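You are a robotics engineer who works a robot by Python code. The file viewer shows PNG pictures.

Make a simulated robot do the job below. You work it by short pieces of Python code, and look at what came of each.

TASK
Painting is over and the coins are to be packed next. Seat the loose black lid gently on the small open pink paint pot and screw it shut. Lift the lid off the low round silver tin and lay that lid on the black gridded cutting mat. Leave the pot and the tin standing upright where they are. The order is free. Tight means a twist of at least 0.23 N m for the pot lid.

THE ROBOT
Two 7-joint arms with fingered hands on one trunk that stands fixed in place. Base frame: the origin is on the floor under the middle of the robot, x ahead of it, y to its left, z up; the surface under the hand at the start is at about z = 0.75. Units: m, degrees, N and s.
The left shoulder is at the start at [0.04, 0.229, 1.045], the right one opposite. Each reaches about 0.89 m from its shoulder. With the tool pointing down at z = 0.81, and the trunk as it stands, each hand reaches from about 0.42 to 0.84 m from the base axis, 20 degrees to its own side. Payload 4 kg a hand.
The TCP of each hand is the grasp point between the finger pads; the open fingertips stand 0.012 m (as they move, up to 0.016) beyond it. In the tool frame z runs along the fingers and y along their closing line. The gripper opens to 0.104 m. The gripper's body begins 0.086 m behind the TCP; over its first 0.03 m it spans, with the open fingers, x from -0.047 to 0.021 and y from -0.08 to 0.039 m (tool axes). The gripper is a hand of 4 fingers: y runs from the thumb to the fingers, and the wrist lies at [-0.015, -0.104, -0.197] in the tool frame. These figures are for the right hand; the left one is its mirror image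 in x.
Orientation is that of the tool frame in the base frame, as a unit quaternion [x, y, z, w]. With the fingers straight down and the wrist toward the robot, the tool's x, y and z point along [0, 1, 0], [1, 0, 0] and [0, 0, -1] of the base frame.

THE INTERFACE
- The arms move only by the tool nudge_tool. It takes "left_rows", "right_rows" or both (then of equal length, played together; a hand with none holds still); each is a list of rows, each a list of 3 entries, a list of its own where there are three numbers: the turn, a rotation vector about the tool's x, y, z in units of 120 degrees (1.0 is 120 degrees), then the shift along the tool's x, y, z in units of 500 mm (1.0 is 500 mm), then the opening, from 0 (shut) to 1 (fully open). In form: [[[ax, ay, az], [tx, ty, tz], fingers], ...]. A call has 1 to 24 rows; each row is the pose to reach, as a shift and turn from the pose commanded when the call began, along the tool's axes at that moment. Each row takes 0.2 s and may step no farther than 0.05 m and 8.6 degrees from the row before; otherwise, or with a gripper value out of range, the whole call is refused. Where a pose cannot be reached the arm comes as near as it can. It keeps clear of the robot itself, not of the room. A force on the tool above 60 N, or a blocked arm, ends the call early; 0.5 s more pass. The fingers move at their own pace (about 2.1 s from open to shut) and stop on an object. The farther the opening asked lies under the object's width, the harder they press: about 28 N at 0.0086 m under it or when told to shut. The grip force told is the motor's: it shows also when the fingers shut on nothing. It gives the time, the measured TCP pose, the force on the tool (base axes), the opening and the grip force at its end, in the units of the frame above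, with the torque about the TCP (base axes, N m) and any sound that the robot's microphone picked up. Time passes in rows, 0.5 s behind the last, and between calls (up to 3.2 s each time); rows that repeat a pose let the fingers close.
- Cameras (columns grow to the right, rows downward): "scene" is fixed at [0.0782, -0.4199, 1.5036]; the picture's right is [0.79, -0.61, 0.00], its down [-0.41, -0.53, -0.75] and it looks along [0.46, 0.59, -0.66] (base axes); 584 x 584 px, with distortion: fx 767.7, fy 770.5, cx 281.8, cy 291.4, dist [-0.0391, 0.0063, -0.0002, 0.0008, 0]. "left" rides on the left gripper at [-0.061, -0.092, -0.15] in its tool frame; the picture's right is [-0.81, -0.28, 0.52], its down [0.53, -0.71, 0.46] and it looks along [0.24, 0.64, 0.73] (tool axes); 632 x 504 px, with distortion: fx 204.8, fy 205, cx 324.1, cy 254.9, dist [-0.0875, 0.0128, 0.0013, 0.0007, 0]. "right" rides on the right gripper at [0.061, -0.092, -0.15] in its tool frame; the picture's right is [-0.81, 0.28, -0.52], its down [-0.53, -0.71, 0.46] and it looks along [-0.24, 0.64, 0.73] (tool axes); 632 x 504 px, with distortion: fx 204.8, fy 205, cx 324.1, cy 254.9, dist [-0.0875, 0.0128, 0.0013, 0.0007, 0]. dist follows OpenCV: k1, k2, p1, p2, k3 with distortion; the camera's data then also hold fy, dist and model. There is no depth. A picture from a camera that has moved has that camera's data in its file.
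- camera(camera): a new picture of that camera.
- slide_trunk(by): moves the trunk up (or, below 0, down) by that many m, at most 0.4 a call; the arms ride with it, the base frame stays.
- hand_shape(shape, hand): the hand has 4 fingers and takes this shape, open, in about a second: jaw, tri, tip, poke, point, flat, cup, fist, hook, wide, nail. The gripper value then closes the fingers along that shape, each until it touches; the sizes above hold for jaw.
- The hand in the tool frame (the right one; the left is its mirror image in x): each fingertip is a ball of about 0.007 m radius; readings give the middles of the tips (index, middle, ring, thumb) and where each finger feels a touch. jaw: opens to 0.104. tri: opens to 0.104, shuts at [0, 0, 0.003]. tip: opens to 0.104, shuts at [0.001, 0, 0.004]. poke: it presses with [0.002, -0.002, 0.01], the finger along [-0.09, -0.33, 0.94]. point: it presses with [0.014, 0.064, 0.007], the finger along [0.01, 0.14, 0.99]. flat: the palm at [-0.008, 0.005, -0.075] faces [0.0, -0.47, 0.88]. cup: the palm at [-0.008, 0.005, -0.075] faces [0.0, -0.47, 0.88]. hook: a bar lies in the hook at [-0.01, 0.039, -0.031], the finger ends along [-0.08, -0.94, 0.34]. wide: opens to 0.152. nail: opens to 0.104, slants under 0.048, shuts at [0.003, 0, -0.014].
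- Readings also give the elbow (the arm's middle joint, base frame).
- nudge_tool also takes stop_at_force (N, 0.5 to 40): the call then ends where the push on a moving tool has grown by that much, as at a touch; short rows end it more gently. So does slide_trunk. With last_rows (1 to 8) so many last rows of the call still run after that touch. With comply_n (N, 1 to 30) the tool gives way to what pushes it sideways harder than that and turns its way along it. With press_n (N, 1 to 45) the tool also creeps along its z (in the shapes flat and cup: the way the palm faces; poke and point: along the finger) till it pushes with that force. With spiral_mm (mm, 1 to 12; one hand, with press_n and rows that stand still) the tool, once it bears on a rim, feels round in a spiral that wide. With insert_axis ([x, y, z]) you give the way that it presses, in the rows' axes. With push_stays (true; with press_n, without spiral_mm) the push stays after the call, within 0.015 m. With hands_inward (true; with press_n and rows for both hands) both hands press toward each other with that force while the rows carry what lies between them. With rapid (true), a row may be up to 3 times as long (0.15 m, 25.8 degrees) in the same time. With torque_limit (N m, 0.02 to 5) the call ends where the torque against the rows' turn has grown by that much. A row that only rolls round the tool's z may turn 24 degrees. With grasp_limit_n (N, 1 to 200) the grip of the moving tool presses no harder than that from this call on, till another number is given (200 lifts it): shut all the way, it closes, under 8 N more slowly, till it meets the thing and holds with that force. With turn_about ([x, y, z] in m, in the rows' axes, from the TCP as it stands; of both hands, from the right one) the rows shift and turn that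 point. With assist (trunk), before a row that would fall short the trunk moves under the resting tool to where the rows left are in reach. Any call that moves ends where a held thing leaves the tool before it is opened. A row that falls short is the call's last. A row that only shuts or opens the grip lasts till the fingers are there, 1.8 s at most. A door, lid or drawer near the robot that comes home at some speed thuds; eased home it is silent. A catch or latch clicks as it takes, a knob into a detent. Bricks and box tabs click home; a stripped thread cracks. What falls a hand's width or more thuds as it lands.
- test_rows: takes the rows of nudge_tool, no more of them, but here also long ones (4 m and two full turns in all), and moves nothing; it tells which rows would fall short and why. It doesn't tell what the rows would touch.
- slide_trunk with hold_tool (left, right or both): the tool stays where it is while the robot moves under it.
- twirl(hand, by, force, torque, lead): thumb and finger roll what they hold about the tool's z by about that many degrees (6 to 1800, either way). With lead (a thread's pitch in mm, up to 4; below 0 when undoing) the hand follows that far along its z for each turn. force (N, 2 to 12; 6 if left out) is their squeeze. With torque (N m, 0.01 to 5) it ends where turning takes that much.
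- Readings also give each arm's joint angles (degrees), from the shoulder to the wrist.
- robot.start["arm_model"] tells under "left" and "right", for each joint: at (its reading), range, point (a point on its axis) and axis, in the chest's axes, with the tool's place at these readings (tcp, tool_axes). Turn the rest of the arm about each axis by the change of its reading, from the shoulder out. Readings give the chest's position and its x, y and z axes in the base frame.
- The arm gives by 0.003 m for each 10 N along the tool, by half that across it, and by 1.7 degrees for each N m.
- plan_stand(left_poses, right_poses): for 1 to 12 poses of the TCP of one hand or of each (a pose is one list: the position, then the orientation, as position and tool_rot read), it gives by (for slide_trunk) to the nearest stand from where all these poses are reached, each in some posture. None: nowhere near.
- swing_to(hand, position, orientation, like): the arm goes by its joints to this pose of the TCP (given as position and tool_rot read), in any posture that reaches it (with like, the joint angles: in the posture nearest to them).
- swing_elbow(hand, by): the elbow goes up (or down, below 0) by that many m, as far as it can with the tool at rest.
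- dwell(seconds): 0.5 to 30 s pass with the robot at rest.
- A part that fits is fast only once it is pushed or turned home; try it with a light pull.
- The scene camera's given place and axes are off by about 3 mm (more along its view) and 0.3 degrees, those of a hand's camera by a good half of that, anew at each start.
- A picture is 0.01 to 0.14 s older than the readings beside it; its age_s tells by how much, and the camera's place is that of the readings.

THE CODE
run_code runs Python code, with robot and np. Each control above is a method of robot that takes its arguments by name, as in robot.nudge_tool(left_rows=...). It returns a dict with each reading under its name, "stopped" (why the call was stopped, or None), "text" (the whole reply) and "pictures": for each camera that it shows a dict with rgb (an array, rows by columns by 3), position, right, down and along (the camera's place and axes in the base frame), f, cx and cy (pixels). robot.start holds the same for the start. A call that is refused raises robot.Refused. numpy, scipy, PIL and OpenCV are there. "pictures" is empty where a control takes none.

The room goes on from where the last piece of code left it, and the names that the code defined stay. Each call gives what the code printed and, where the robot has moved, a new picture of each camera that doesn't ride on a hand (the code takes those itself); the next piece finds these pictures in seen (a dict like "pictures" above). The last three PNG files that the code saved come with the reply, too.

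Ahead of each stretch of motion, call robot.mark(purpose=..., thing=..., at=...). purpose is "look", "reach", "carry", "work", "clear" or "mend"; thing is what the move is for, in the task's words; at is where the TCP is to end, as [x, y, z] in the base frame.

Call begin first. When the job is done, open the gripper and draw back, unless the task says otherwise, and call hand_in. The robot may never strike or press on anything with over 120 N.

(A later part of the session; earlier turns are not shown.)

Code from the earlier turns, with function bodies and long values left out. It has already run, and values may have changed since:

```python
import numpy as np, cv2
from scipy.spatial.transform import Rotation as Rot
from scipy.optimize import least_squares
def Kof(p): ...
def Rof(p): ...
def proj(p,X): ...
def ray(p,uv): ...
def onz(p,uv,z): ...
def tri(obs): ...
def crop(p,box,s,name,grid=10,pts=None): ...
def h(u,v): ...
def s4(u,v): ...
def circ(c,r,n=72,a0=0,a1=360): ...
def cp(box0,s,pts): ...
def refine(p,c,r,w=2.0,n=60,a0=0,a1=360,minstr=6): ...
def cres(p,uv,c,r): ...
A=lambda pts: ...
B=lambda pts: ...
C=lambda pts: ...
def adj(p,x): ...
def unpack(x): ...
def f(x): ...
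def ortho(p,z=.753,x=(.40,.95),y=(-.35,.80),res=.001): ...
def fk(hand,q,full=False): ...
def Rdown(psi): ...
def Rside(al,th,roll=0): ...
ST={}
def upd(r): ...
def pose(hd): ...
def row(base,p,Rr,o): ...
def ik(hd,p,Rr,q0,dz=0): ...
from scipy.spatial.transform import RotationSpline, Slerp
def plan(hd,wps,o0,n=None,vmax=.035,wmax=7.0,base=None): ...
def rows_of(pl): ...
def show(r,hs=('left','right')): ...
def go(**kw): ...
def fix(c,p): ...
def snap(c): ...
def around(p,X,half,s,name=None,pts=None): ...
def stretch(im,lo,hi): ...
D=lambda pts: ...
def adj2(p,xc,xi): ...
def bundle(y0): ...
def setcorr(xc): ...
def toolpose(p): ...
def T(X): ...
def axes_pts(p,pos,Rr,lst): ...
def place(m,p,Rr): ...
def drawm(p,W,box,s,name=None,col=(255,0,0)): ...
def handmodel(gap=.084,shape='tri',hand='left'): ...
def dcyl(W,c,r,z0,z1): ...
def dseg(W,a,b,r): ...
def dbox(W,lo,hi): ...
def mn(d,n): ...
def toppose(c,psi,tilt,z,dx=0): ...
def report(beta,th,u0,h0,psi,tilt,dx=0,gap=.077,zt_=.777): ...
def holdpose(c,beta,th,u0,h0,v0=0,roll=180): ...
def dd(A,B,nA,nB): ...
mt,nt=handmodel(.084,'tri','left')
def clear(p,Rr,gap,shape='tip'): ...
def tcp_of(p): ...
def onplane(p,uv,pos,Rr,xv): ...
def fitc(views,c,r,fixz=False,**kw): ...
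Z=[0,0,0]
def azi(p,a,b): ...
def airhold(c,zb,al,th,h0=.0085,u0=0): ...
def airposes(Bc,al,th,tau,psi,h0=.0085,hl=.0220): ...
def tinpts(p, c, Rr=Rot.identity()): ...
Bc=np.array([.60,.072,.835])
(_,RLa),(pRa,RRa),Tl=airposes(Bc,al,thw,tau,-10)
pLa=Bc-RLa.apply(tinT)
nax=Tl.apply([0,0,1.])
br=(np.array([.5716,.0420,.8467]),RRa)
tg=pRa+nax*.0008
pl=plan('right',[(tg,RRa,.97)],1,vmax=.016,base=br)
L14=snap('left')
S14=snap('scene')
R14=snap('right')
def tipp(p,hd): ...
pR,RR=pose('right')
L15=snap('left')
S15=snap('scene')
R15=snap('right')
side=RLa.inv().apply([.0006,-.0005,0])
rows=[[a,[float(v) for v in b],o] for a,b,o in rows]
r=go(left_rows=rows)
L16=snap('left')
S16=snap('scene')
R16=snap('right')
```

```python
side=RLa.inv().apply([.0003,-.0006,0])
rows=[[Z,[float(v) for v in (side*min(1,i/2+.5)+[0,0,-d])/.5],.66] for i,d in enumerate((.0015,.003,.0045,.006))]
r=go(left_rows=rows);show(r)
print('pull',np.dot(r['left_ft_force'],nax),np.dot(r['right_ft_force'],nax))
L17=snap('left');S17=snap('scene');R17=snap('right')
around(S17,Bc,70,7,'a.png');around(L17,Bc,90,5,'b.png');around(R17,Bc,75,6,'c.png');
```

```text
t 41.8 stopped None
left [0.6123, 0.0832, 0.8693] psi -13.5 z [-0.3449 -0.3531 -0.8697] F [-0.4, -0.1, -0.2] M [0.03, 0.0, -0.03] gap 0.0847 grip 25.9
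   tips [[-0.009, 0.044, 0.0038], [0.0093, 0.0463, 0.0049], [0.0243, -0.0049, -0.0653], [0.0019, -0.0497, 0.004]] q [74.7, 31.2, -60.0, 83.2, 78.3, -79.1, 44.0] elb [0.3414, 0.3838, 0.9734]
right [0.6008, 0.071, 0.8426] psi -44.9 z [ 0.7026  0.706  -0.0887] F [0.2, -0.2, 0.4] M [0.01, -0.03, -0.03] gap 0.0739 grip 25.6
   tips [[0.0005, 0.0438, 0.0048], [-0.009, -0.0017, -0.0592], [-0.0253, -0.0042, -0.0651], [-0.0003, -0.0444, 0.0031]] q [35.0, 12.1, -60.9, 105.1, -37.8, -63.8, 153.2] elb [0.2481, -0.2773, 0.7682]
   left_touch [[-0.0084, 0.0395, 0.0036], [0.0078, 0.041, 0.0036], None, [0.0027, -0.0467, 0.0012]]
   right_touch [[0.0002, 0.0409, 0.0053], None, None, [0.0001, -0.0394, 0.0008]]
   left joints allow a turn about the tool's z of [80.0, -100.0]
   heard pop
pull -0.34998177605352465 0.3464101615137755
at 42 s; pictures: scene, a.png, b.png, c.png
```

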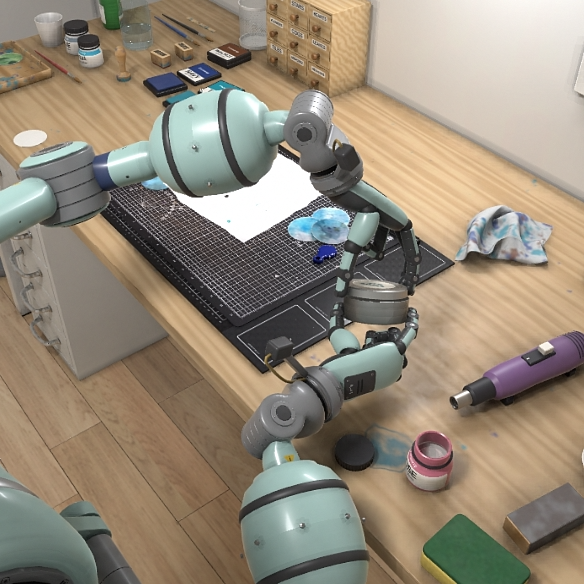

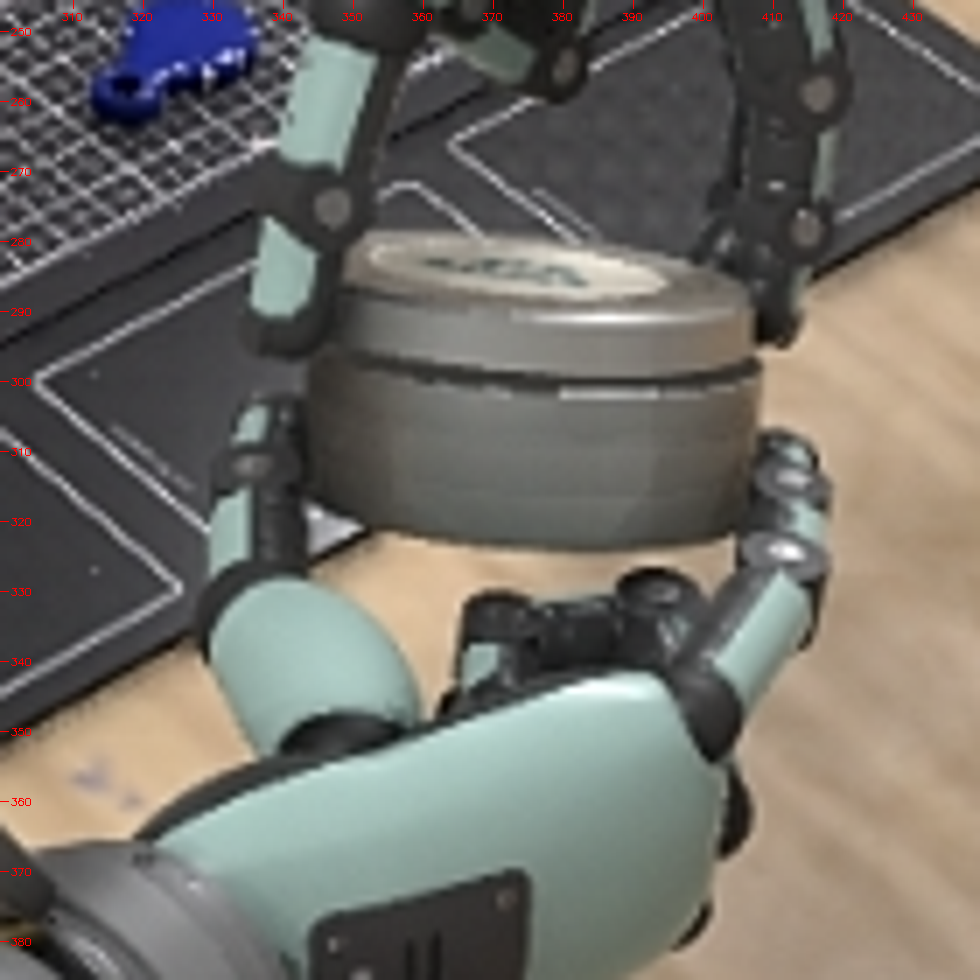

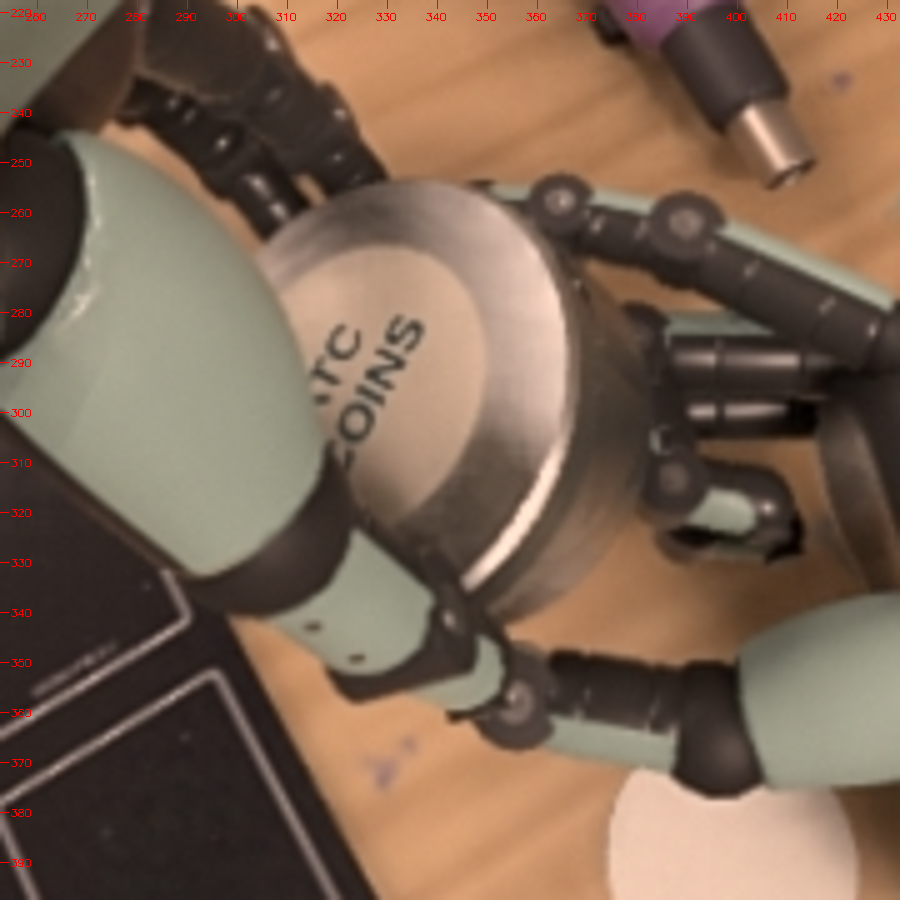

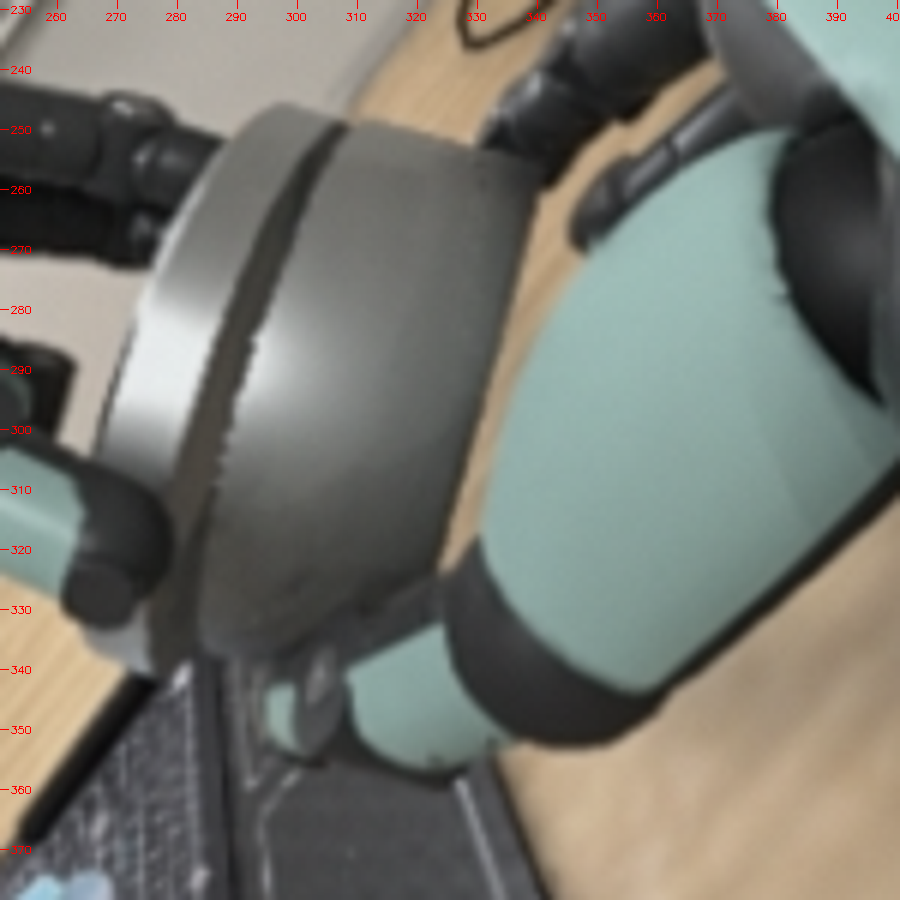

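```python
matp=np.array([.575,.298])
robot.mark(purpose='carry',thing='tin lid to the black gridded cutting mat',at=[.575,.298,.766])
bl=(np.array([.6126,.0832,.8685]),RLa)
Rm_=Rdown(-10)
mid=lambda f:Slerp([0,1],Rot.concatenate([RLa,Rm_]))(f)
pl=plan('left',[(bl[0]+nax*.02+[0,.008,0],mid(.05),.66),(np.array([.61,.18,.875]),mid(.5),.66),(np.r_[matp+[.003,-.012],.815],mid(.97),.66),(np.r_[matp,.776],Rm_,.66)],.66,vmax=.033,base=bl)
H=place(handmodel(.076,'tip','right')[0],pRa,RRa);nh=handmodel(.076,'tip','right')[1]
for p,Rr,o in pl[0]:
    W=place(mt,p,Rr);lidw=np.c_[p+Rr.apply(circ([0,0,.007],.043)),np.zeros(72)]
    loc=lambda W:np.c_[Tl.inv().apply(W[:,:3]-Bc),W[:,3]]
    print(p,'lid-tin',round(dcyl(loc(lidw),np.zeros(2),.041,0,.028).min()*1000,1),'hand-tin',mn(dcyl(loc(W),np.zeros(2),.041,0,.028),nt),dd(H,W,nh,nt))
rows=rows_of(pl)
r=go(left_rows=rows,right_rows=[[Z,Z,.6]]*len(rows),grasp_limit_n=13);show(r)
L18=snap('left');S18=snap('scene');R18=snap('right')
around(S18,Bc,70,7,'a.png',pts=tinpts(S18,Bc,Tl));around(L18,np.r_[matp,.76],110,4,'b.png');around(R18,Bc,75,6,'c.png',pts=tinpts(R18,Bc,Tl));
```

```text
[0.6165 0.0887 0.8778] lid-tin 13.7 hand-tin (11.1, 'ix0') (26.8, 'ix0', 'ix0')
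[0.6195 0.1055 0.8856] lid-tin 25.4 hand-tin (24.7, 'ix0') (40.3, 'th0', 'th0')
[0.6167 0.1353 0.8827] lid-tin 28.7 hand-tin (33.7, 'ix0') (48.2, 'th0', 'th0')
[0.6121 0.1675 0.8775] lid-tin 31.2 hand-tin (46.7, 'ix0') (68.1, 'th0', 'th0')
[0.6065 0.1965 0.8707] lid-tin 40.6 hand-tin (64.8, 'ix0') (91.6, 'th0', 'th0')
[0.5979 0.2266 0.8595] lid-tin 63.9 hand-tin (87.6, 'ix0') (112.2, 'th0', 'ix0')
[0.5884 0.2548 0.8444] lid-tin 92.2 hand-tin (111.5, 'ix0') (131.6, 'th0', 'ix0')
[0.5806 0.2773 0.8263] lid-tin 118.4 hand-tin (130.0, 'ix1') (146.2, 'th0', 'ix1')
[0.5767 0.2909 0.8044] lid-tin 138.5 hand-tin (140.8, 'ix1') (154.8, 'th0', 'ix2')
[0.5753 0.2967 0.7834] lid-tin 151.1 hand-tin (147.3, 'ix2') (158.8, 'th0', 'ix2')
[0.575 0.298 0.776] lid-tin 154.8 hand-tin (149.0, 'ix2') (159.7, 'th0', 'ix2')
t 44.4 stopped None
left [0.5767, 0.2973, 0.7765] psi -10.0 z [ 0.0039 -0.0046 -1.    ] F [0.4, -0.1, 0.7] M [-0.02, -0.03, 0.01] gap 0.0857 grip 13.2
   tips [[-0.0083, 0.0454, 0.0045], [0.0093, 0.0463, 0.0049], [0.0243, -0.0049, -0.0653], [0.0004, -0.0516, 0.0044]] q [61.4, 62.3, -64.3, 107.7, 55.9, -62.0, 36.9] elb [0.2071, 0.5193, 0.9644]
right [0.6006, 0.0712, 0.8428] psi -44.9 z [ 0.7026  0.706  -0.0887] F [-0.9, -0.4, 0.1] M [0.02, -0.01, 0.01] gap 0.0766 grip 13.4
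   tips [[-0.0004, 0.0451, 0.0046], [-0.009, -0.0017, -0.0592], [-0.0253, -0.0042, -0.0651], [-0.0001, -0.0449, 0.0029]] q [34.9, 12.1, -60.9, 105.0, -37.9, -63.7, 153.4] elb [0.2474, -0.2733, 0.7719]
   left_touch [[-0.0078, 0.0395, 0.0033], [0.008, 0.0405, 0.0039], None, [0.0006, -0.0457, 0.0001]]
   right_touch [[-0.0003, 0.0396, 0.0052], None, None, [0.0012, -0.0405, 0.0015]]
   left joints allow a turn about the tool's z of [180.0, -150.0]
   right joints allow a turn about the tool's z of [90.0, -350.0]
at 44 s; pictures: scene, a.png, b.png, c.png
```

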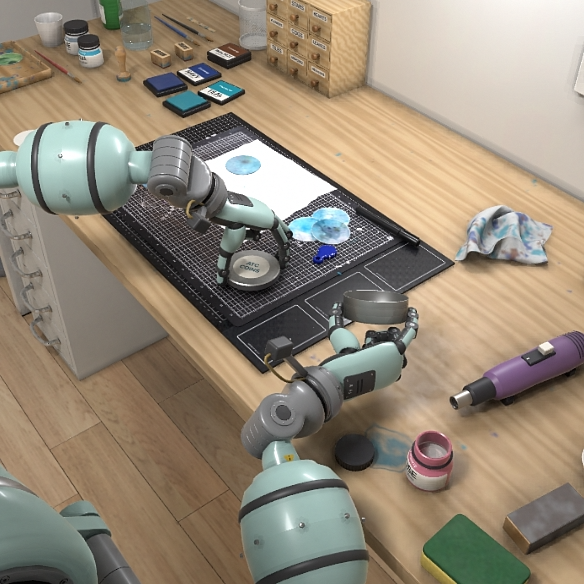

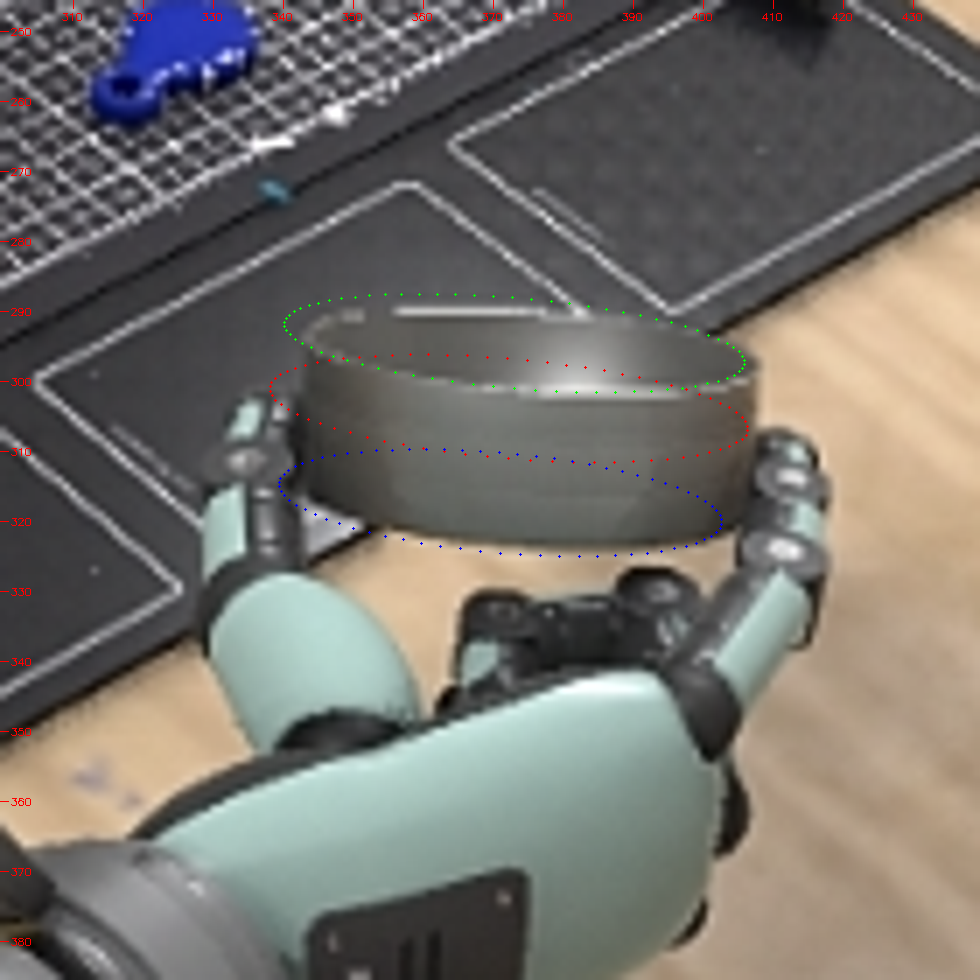

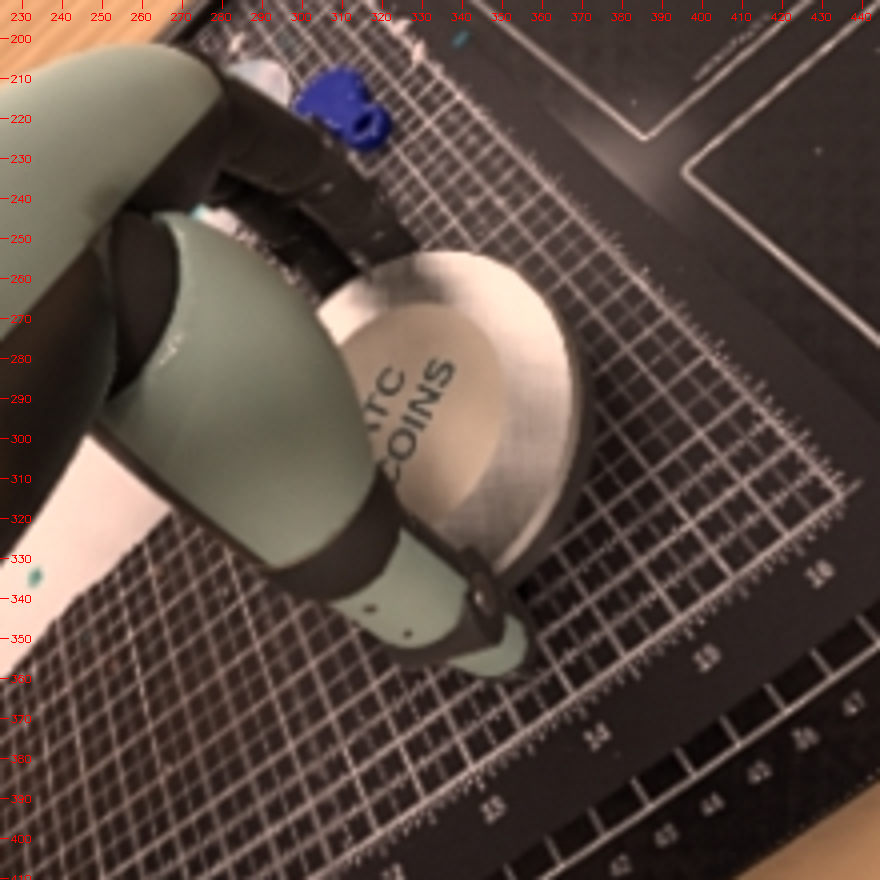

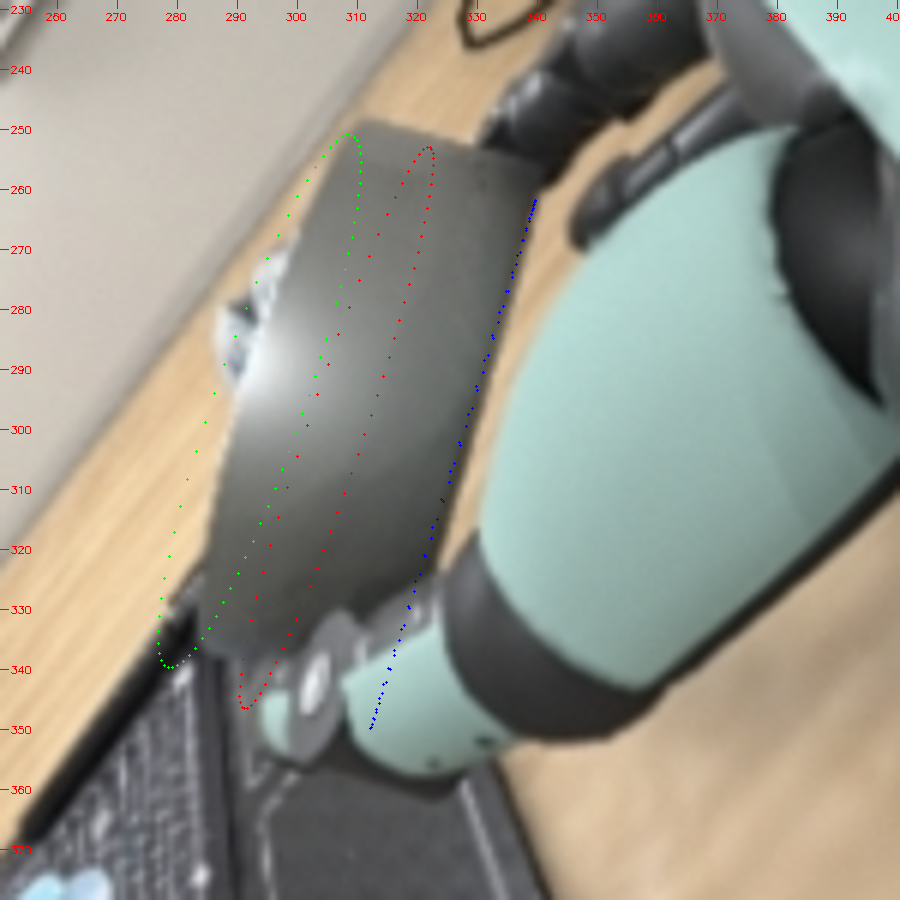

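```python
rows=[[Z,[0,0,d/.5],.66] for d in(.004,.007,.009,.011,.013,.015)]
r=go(left_rows=rows,stop_at_force=2.5);show(r,['left'])
L19=snap('left');S19=snap('scene')
around(S19,np.r_[matp,.76],60,8,'a.png');around(L19,np.r_[matp,.76],110,4,'b.png');
```

```text
t 45.7 stopped stopped in row 4 (left hand): the force on the tool changed by as much as was asked; the commanded pose now lies on the row's line, as far along as the tool got
left [0.5757, 0.2981, 0.7699] psi -9.8 z [ 0.0082 -0.0035 -1.    ] F [1.0, 0.8, 0.3] M [-0.01, -0.01, -0.01] gap 0.0857 grip 13.3
   tips [[-0.0083, 0.0454, 0.0045], [0.0093, 0.0463, 0.0049], [0.0243, -0.0049, -0.0653], [0.0004, -0.0516, 0.0044]] q [60.6, 62.2, -64.5, 107.6, 55.1, -61.3, 37.2] elb [0.2096, 0.5219, 0.9611]
   left_touch [[-0.0075, 0.0398, 0.0045], [0.0089, 0.0419, 0.0063], None, [0.0009, -0.0457, 0.0]]
   right_touch [[-0.0003, 0.04, 0.0055], None, None, [0.0004, -0.0403, 0.002]]
   left joints allow a turn about the tool's z of [180.0, -150.0]
   stopped in row 4 (left hand) the force on the tool changed by as much as was asked; the commanded pose now lies on the row's line, as far along as the tool got
at 46 s; pictures: scene, a.png, b.png
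```

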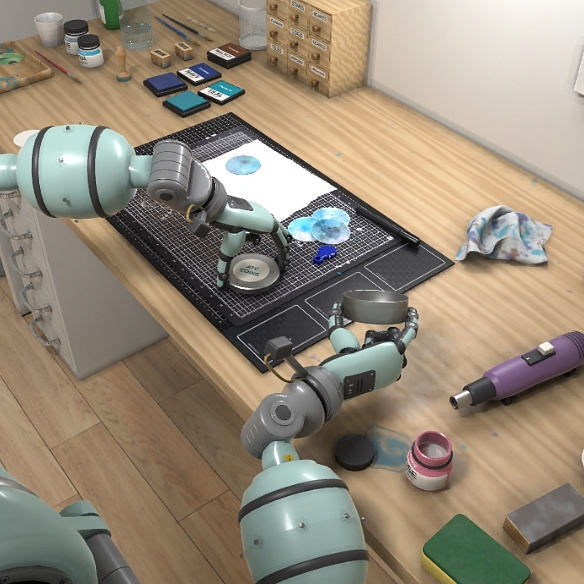

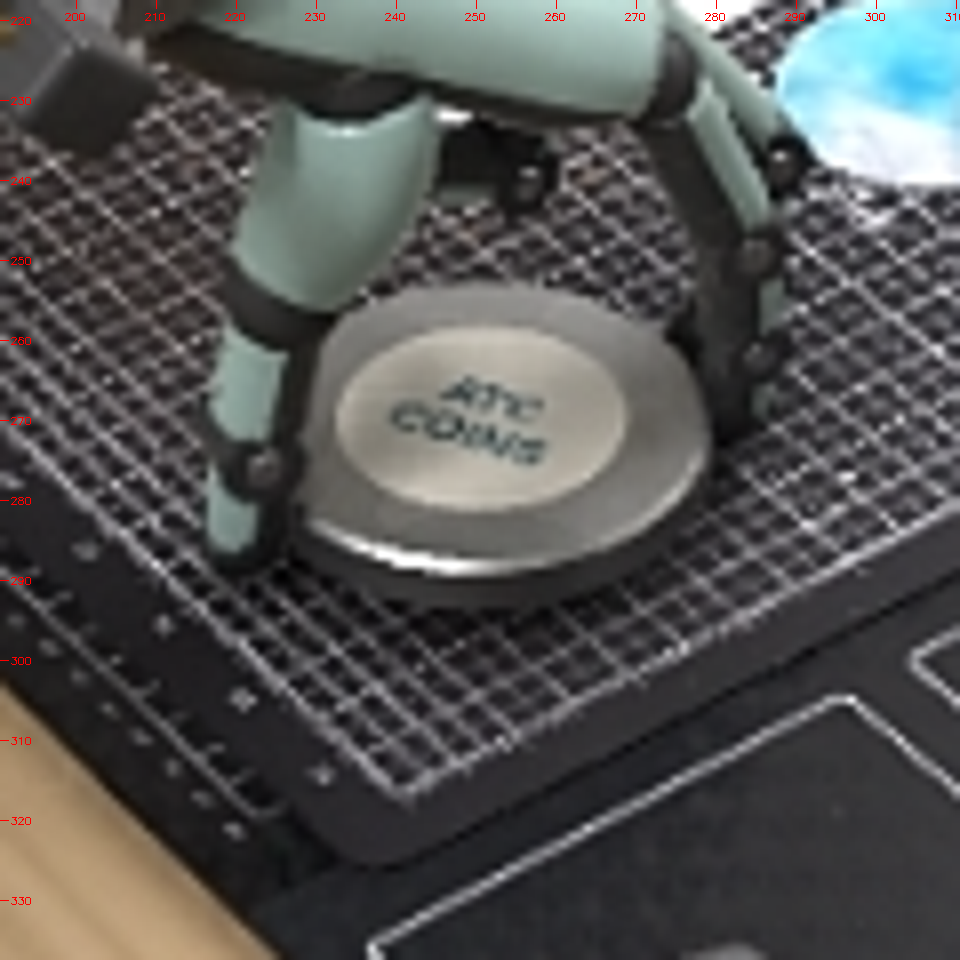

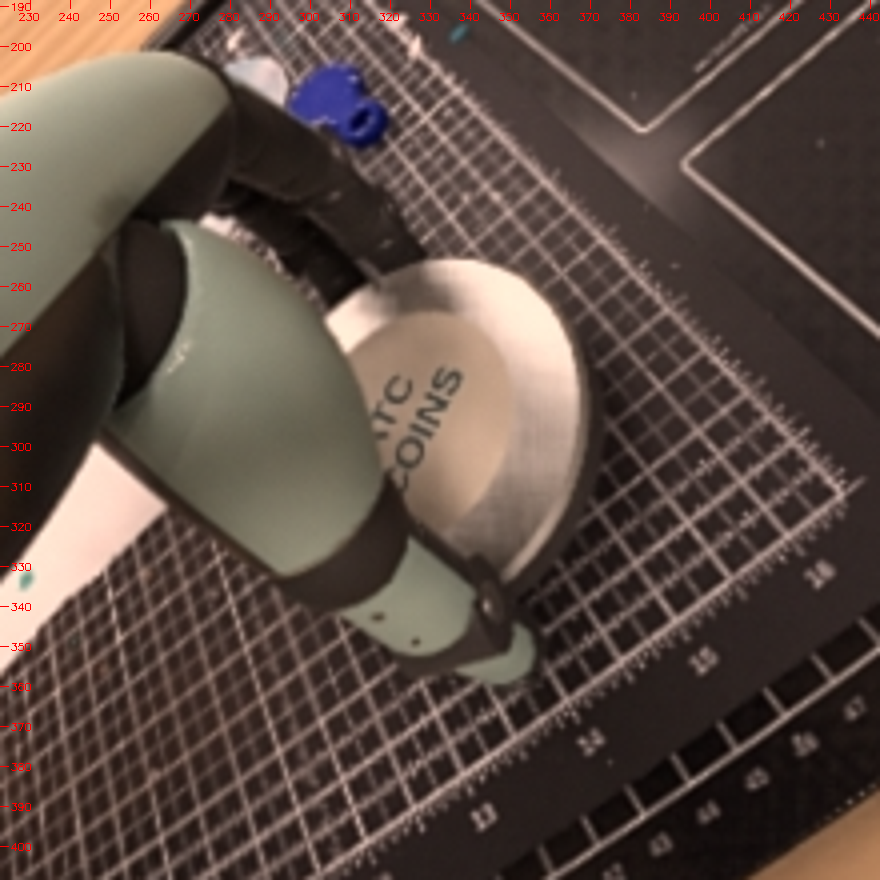

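```python
print('grid corner',tri([(S19,(241.3,317.2)),(L19,(433.5,311))]))
print('palette corner',tri([(S19,(296,304.5)),(L19,(393.5,229))]))
print('palette corner',tri([(S19,(304.3,300)),(L19,(383.5,221))]))
print(tcp_of(L19)[0])
# pose of the held tin: rim and bottom edge points picked in the last pictures
u,v=proj(S18,Bc)[0];bS=(int(u-70),int(v-70));u,v=proj(R18,Bc)[0];bR=(int(u-75),int(v-75))
rimS=cp(bS,7,[(308,335),(340,317),(420,310),(500,311),(600,320),(690,337),(745,358),(757,372),(730,390),(650,396),(560,392),(450,382),(370,366),(320,350)])
botS=cp(bS,7,[(320,500),(380,523),(450,535),(530,543),(610,546),(690,541),(730,532)])
rimR=cp(bR,6,[(355,125),(320,195),(280,295),(245,395),(215,510),(200,610)])
botR=cp(bR,6,[(537,200),(515,280),(490,370),(465,460),(443,560)])
def dcurve(p,uv,c,Rr,z,rr):
    q=proj(p,c+Rr.apply(circ([0,0,z],rr,720)));return np.linalg.norm(uv[:,None]-q[None],axis=2).min(1)
def ft(x):
    Rr=Tl*Rot.from_rotvec([x[3],x[4],0]);c=Bc+x[:3]
    return np.r_[dcurve(S18,rimS,c,Rr,x[5],.0403),dcurve(S18,botS,c,Rr,0,.0402),dcurve(R18,rimR,c,Rr,x[5],.0407),dcurve(R18,botR,c,Rr,0,.0402),x[3:5]/.15,(x[5]-.028)/.003]
s=least_squares(ft,[.002,-.002,0,0,0,.028],x_scale=[.001]*3+[.02,.02,.001],diff_step=None);print(s.x,np.abs(s.fun).mean())
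Bh=Bc+s.x[:3];Th=Tl*Rot.from_rotvec([s.x[3],s.x[4],0]);hb=s.x[5]
def bodypts(p,c,Rr): return [(proj(p,c+Rr.apply(circ([0,0,z],rr))),col) for z,rr,col in((hb,.0405,(0,255,0)),(0,.0402,(0,0,255)))]
around(S18,Bc,70,7,'a.png',pts=bodypts(S18,Bh,Th));around(R18,Bc,75,6,'c.png',pts=bodypts(R18,Bh,Th));
```

```text
grid corner (array([0.5148, 0.2396, 0.7594]), [array([ 0.24, -0.11]), array([0.23, 0.51])])
palette corner (array([0.5926, 0.2135, 0.7589]), [array([ 0.13, -0.17]), array([0.23, 0.23])])
palette corner (array([0.608 , 0.2137, 0.7589]), [array([ 0.1 , -0.15]), array([0.19, 0.18])])
[0.577  0.2979 0.7686]
[ 0.0055 -0.0018 -0.0023 -0.034   0.0113  0.0274] 0.49966667061314873
at 46 s; pictures: a.png, c.png
```

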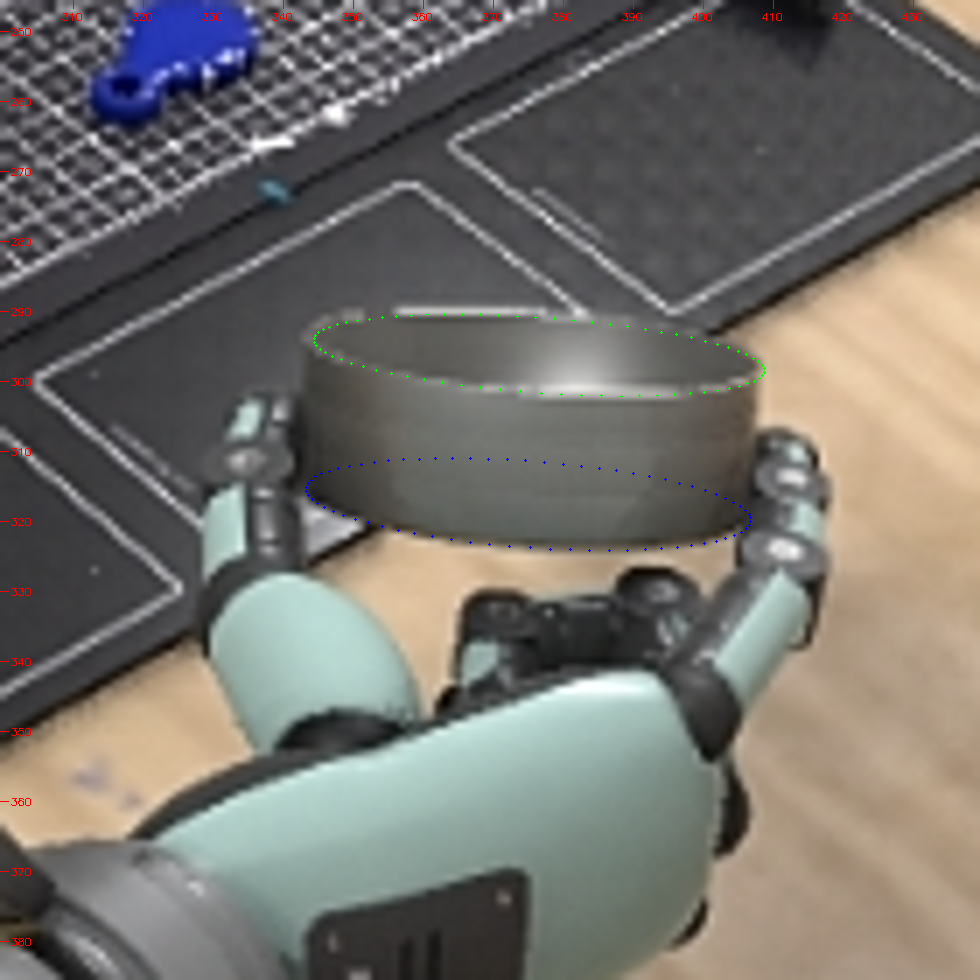

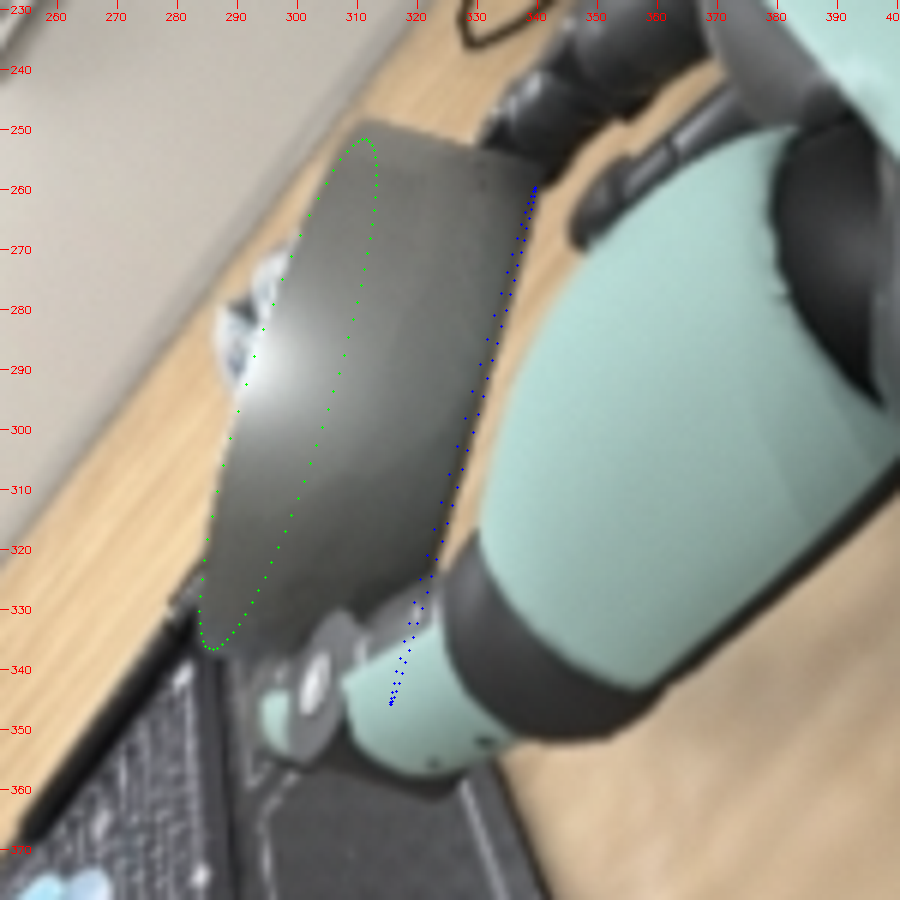

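```python
robot.mark(purpose='clear',thing='tin lid on the cutting mat',at=[.576,.298,.80])
r=go(left_rows=[[Z,[0,0,-.0005/.5],.86],[Z,[0,0,-.003/.5],.97]]);show(r,['left'])
Bh=np.array([.6025,.0703,.8345]);Th=Tl*Rot.from_rotvec([-.02,.008,0]);nh_=Th.apply([0,0,1.])
RLh=Th*Rdown(-10);pLh=Bh+nh_*.0235-RLh.apply([0,-.001,0])
robot.mark(purpose='reach',thing='open silver tin, to take it from the right hand',at=[float(v) for v in pLh])
bl=(np.array([.576,.298,.7725]),Rdown(-9.9))
mid=lambda f:Slerp([0,1],Rot.concatenate([bl[1],RLh]))(f)
pl=plan('left',[(bl[0]+[0,-.003,.035],mid(.03),1),(np.array([.607,.19,.875]),mid(.6),1),(pLh+nh_*.04+[0,.015,0],mid(.97),1),(pLh+nh_*.027,RLh,1)],.97,vmax=.035,base=bl)
mo,no=handmodel(.102)
loc=lambda W:np.c_[Th.inv().apply(W[:,:3]-Bh),W[:,3]]
wv=[]
for p,Rr,o in pl[0]:
    W=place(mo,p,Rr);wv.append((mn(dcyl(loc(W),np.zeros(2),.041,0,.028),no)[0],mn(dcyl(W,matp,.043,.759,.771),no)[0],dd(H,W,nh,no)[0]))
print(wv);assert min(v[0] for v in wv)>8
r=go(left_rows=rows_of(pl));show(r)
L20=snap('left');S20=snap('scene');R20=snap('right')
print(pLh+nh_*.027,tcp_of(L20)[0])
around(S20,Bc,70,7,'a.png',pts=bodypts(S20,Bh,Th));around(L20,Bc,90,5,'b.png',pts=bodypts(L20,Bh,Th));around(R20,Bc,75,6,'c.png',pts=bodypts(R20,Bh,Th));
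```

```text
t 46.6 stopped None
left [0.5769, 0.2984, 0.7727] psi -10.0 z [ 0.0041 -0.0018 -1.    ] F [0.5, -0.2, 0.1] M [0.01, 0.02, -0.01] gap 0.0927 grip 0.1
   tips [[-0.009, 0.0486, 0.0048], [0.0092, 0.0496, 0.0047], [0.0243, -0.0049, -0.0653], [-0.0002, -0.0555, 0.0028]] q [60.9, 62.2, -64.3, 107.7, 55.5, -61.7, 37.1] elb [0.2094, 0.5227, 0.961]
   right_touch [[0.0003, 0.0408, 0.0043], None, None, [0.0007, -0.0401, 0.0024]]
   left joints allow a turn about the tool's z of [180.0, -150.0]
[(149.1, 10.3, 160.1), (145.8, 29.2, 159.4), (134.1, 50.5, 150.7), (108.3, 75.5, 129.7), (79.1, 101.9, 107.8), (57.6, 124.8, 85.0), (44.4, 149.9, 62.5), (35.0, 175.7, 49.5), (23.3, 184.7, 39.2), (17.9, 184.6, 33.1)]
t 49.1 stopped None
left [0.6208, 0.0884, 0.8779] psi -13.9 z [-0.3564 -0.3674 -0.8591] F [-0.4, 0.3, 0.6] M [-0.01, -0.01, 0.02] gap 0.0997 grip 0.2
   tips [[-0.009, 0.0582, 0.003], [0.0089, 0.0592, 0.005], [0.0247, -0.0076, -0.0562], [0.0, -0.06, 0.0012]] q [75.5, 30.8, -59.3, 80.4, 79.7, -79.6, 41.8] elb [0.3428, 0.3831, 0.9793]
right [0.6005, 0.0709, 0.8428] psi -44.9 z [ 0.7026  0.706  -0.0887] F [0.1, -0.3, -0.3] M [-0.01, 0.01, 0.0] gap 0.0766 grip 12.7
   tips [[-0.0004, 0.0451, 0.0046], [-0.009, -0.0017, -0.0592], [-0.0253, -0.0042, -0.0651], [-0.0001, -0.0449, 0.0029]] q [34.8, 12.1, -60.9, 105.0, -38.0, -63.7, 153.4] elb [0.2481, -0.2737, 0.7702]
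   right_touch [[-0.0004, 0.0391, 0.0045], None, None, [0.0004, -0.0398, 0.0021]]
   left joints allow a turn about the tool's z of [80.0, -90.0]
[0.6216 0.0888 0.8774] [0.6217 0.0881 0.8768]
at 49 s; pictures: scene, a.png, b.png, c.png
```

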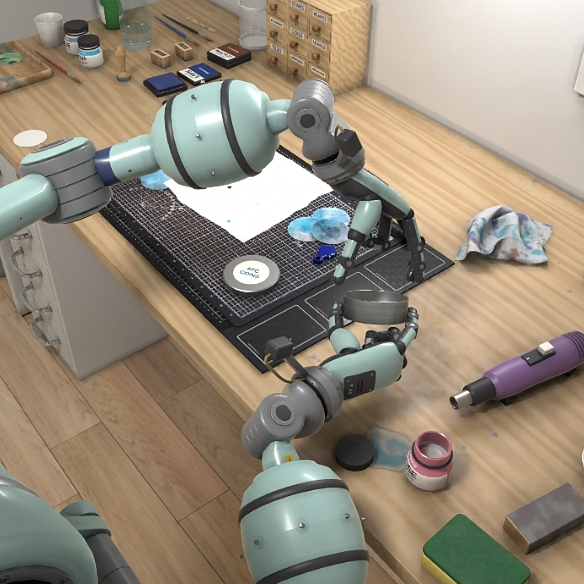

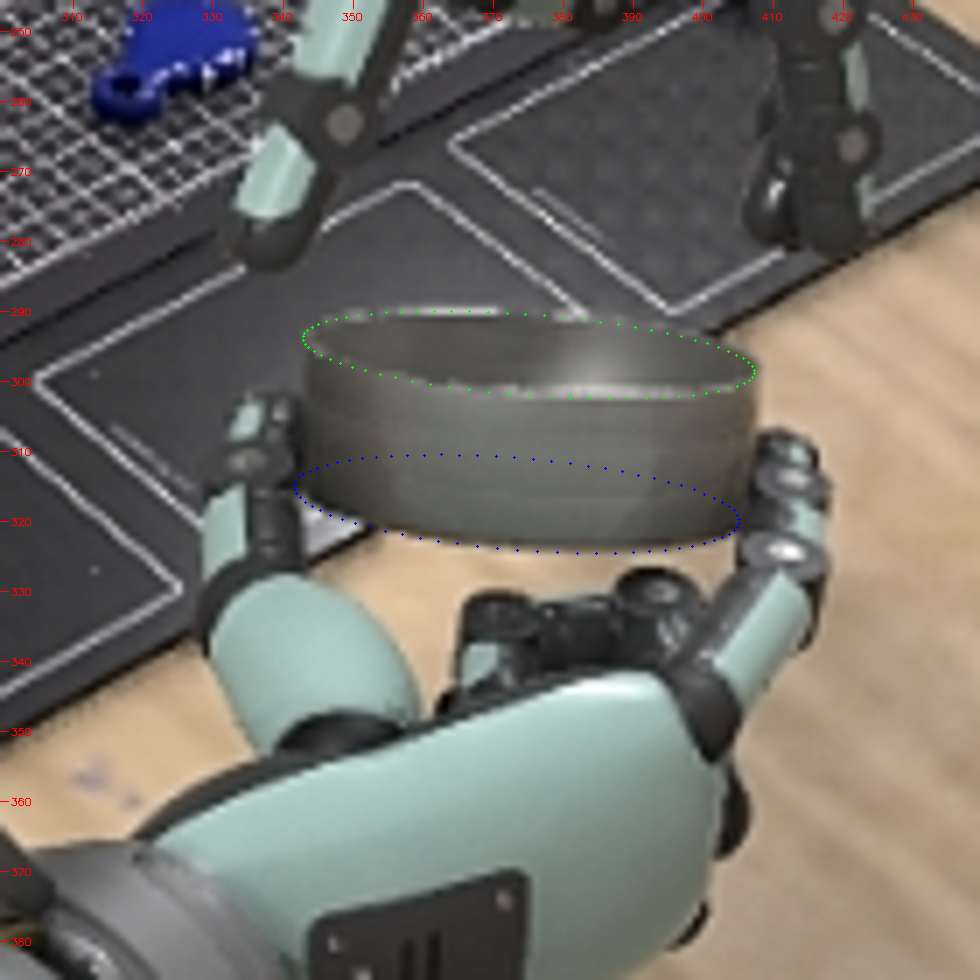

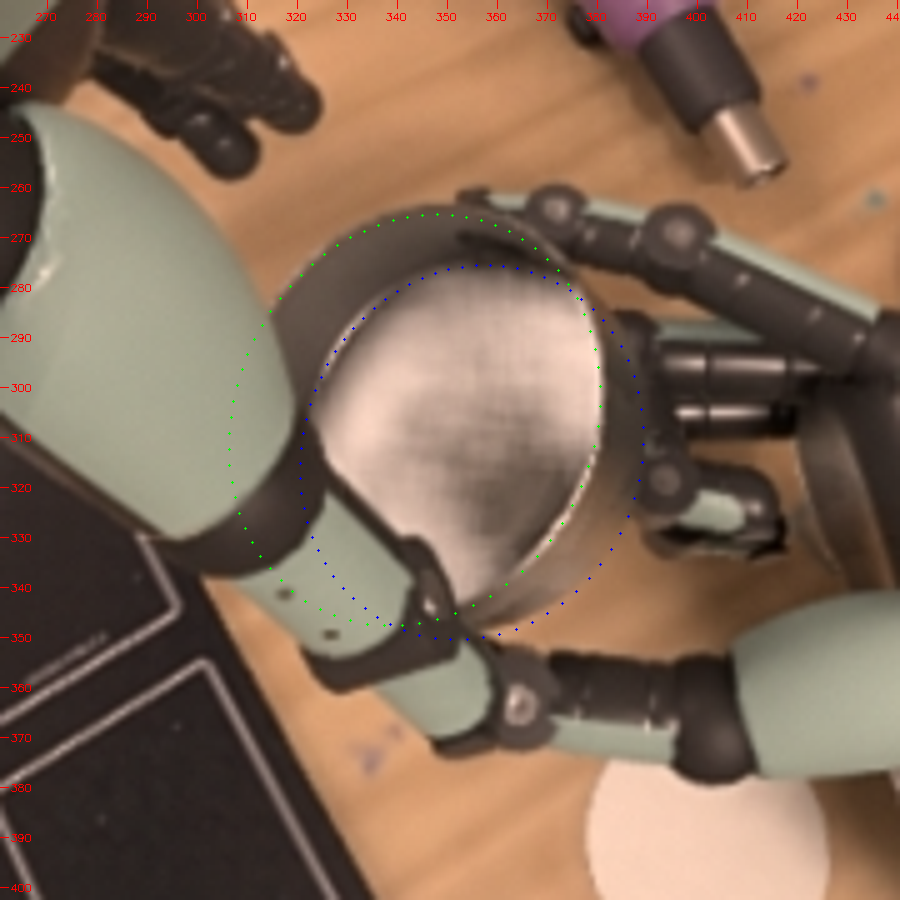

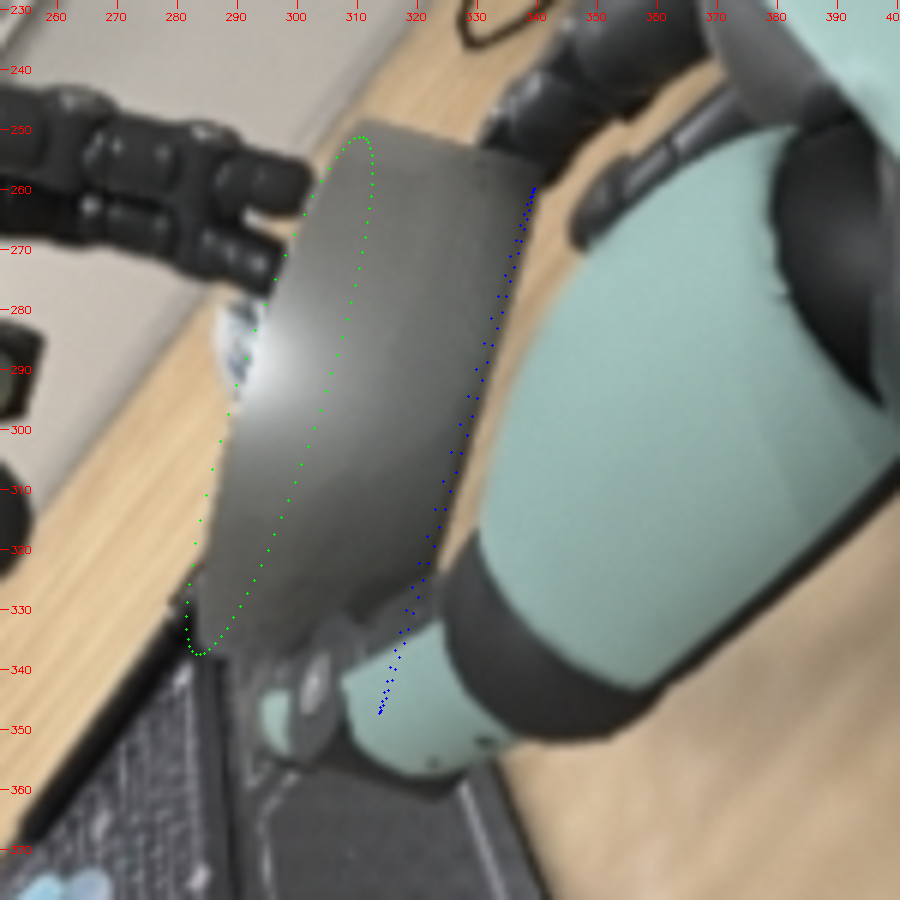

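```python
off=np.array([-.0005,.001,0])
rows=[[Z,[float(v) for v in (off*min(1,d/.02)+[0,0,d])/.5],o] for d,o in((.006,1),(.016,1),(.024,.98),(.027,.95),(.027,.63),(.027,.63))]
r=go(left_rows=rows,grasp_limit_n=10);show(r)
pL_,RL_=pose('left')
for t in r['left_touch']:
    if t is not None:
        X=Th.inv().apply(pL_+RL_.apply(t)-Bh);print(X,np.linalg.norm(X[:2]),np.degrees(np.arctan2(X[1],X[0])))
L21=snap('left');S21=snap('scene');R21=snap('right')
around(S21,Bc,70,7,'a.png',pts=bodypts(S21,Bh,Th));around(L21,Bc,90,5,'b.png',pts=bodypts(L21,Bh,Th));around(R21,Bc,75,6,'c.png',pts=bodypts(R21,Bh,Th));
```

```text
t 51.9 stopped None
left [0.6125, 0.0798, 0.8538] psi -14.1 z [-0.3608 -0.373  -0.8548] F [-1.1, 0.2, 0.3] M [-0.02, 0.01, 0.04] gap 0.0759 grip 10.1
   tips [[-0.0087, 0.0416, 0.0036], [0.0091, 0.0423, 0.0048], [0.0252, -0.0084, -0.0623], [-0.0001, -0.0475, 0.0031]] q [72.8, 30.9, -59.8, 82.8, 78.3, -77.6, 43.5] elb [0.34, 0.3837, 0.9629]
right [0.6007, 0.071, 0.8428] psi -44.9 z [ 0.7026  0.706  -0.0887] F [0.5, -0.2, -0.7] M [0.0, 0.05, 0.0] gap 0.0761 grip 13.2
   tips [[0.0003, 0.0445, 0.0042], [-0.009, -0.0017, -0.0592], [-0.0253, -0.0042, -0.0651], [0.0001, -0.0441, 0.0026]] q [34.8, 12.1, -60.9, 105.0, -37.9, -63.7, 153.4] elb [0.2481, -0.2737, 0.7702]
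   left_mean force [-0.94, -0.11, -0.02]
   left_touch [[-0.0063, 0.0359, 0.0041], [0.0075, 0.0372, 0.0038], None, [-0.0001, -0.0424, 0.0019]]
   right_mean force [0.81, -0.25, -0.38]
   right_touch [[0.0005, 0.041, 0.006], None, None, [0.0013, -0.0399, 0.0017]]
   left joints allow a turn about the tool's z of [80.0, -100.0]
[ 0.0359 -0.0116  0.0195] 0.03774202885661324 -17.96375787256596
[0.0396 0.0017 0.0198] 0.03965257163730558 2.4785541958068453
[-0.0401  0.0083  0.0218] 0.04091964730399573 168.33662331837004
at 52 s; pictures: scene, a.png, b.png, c.png
```

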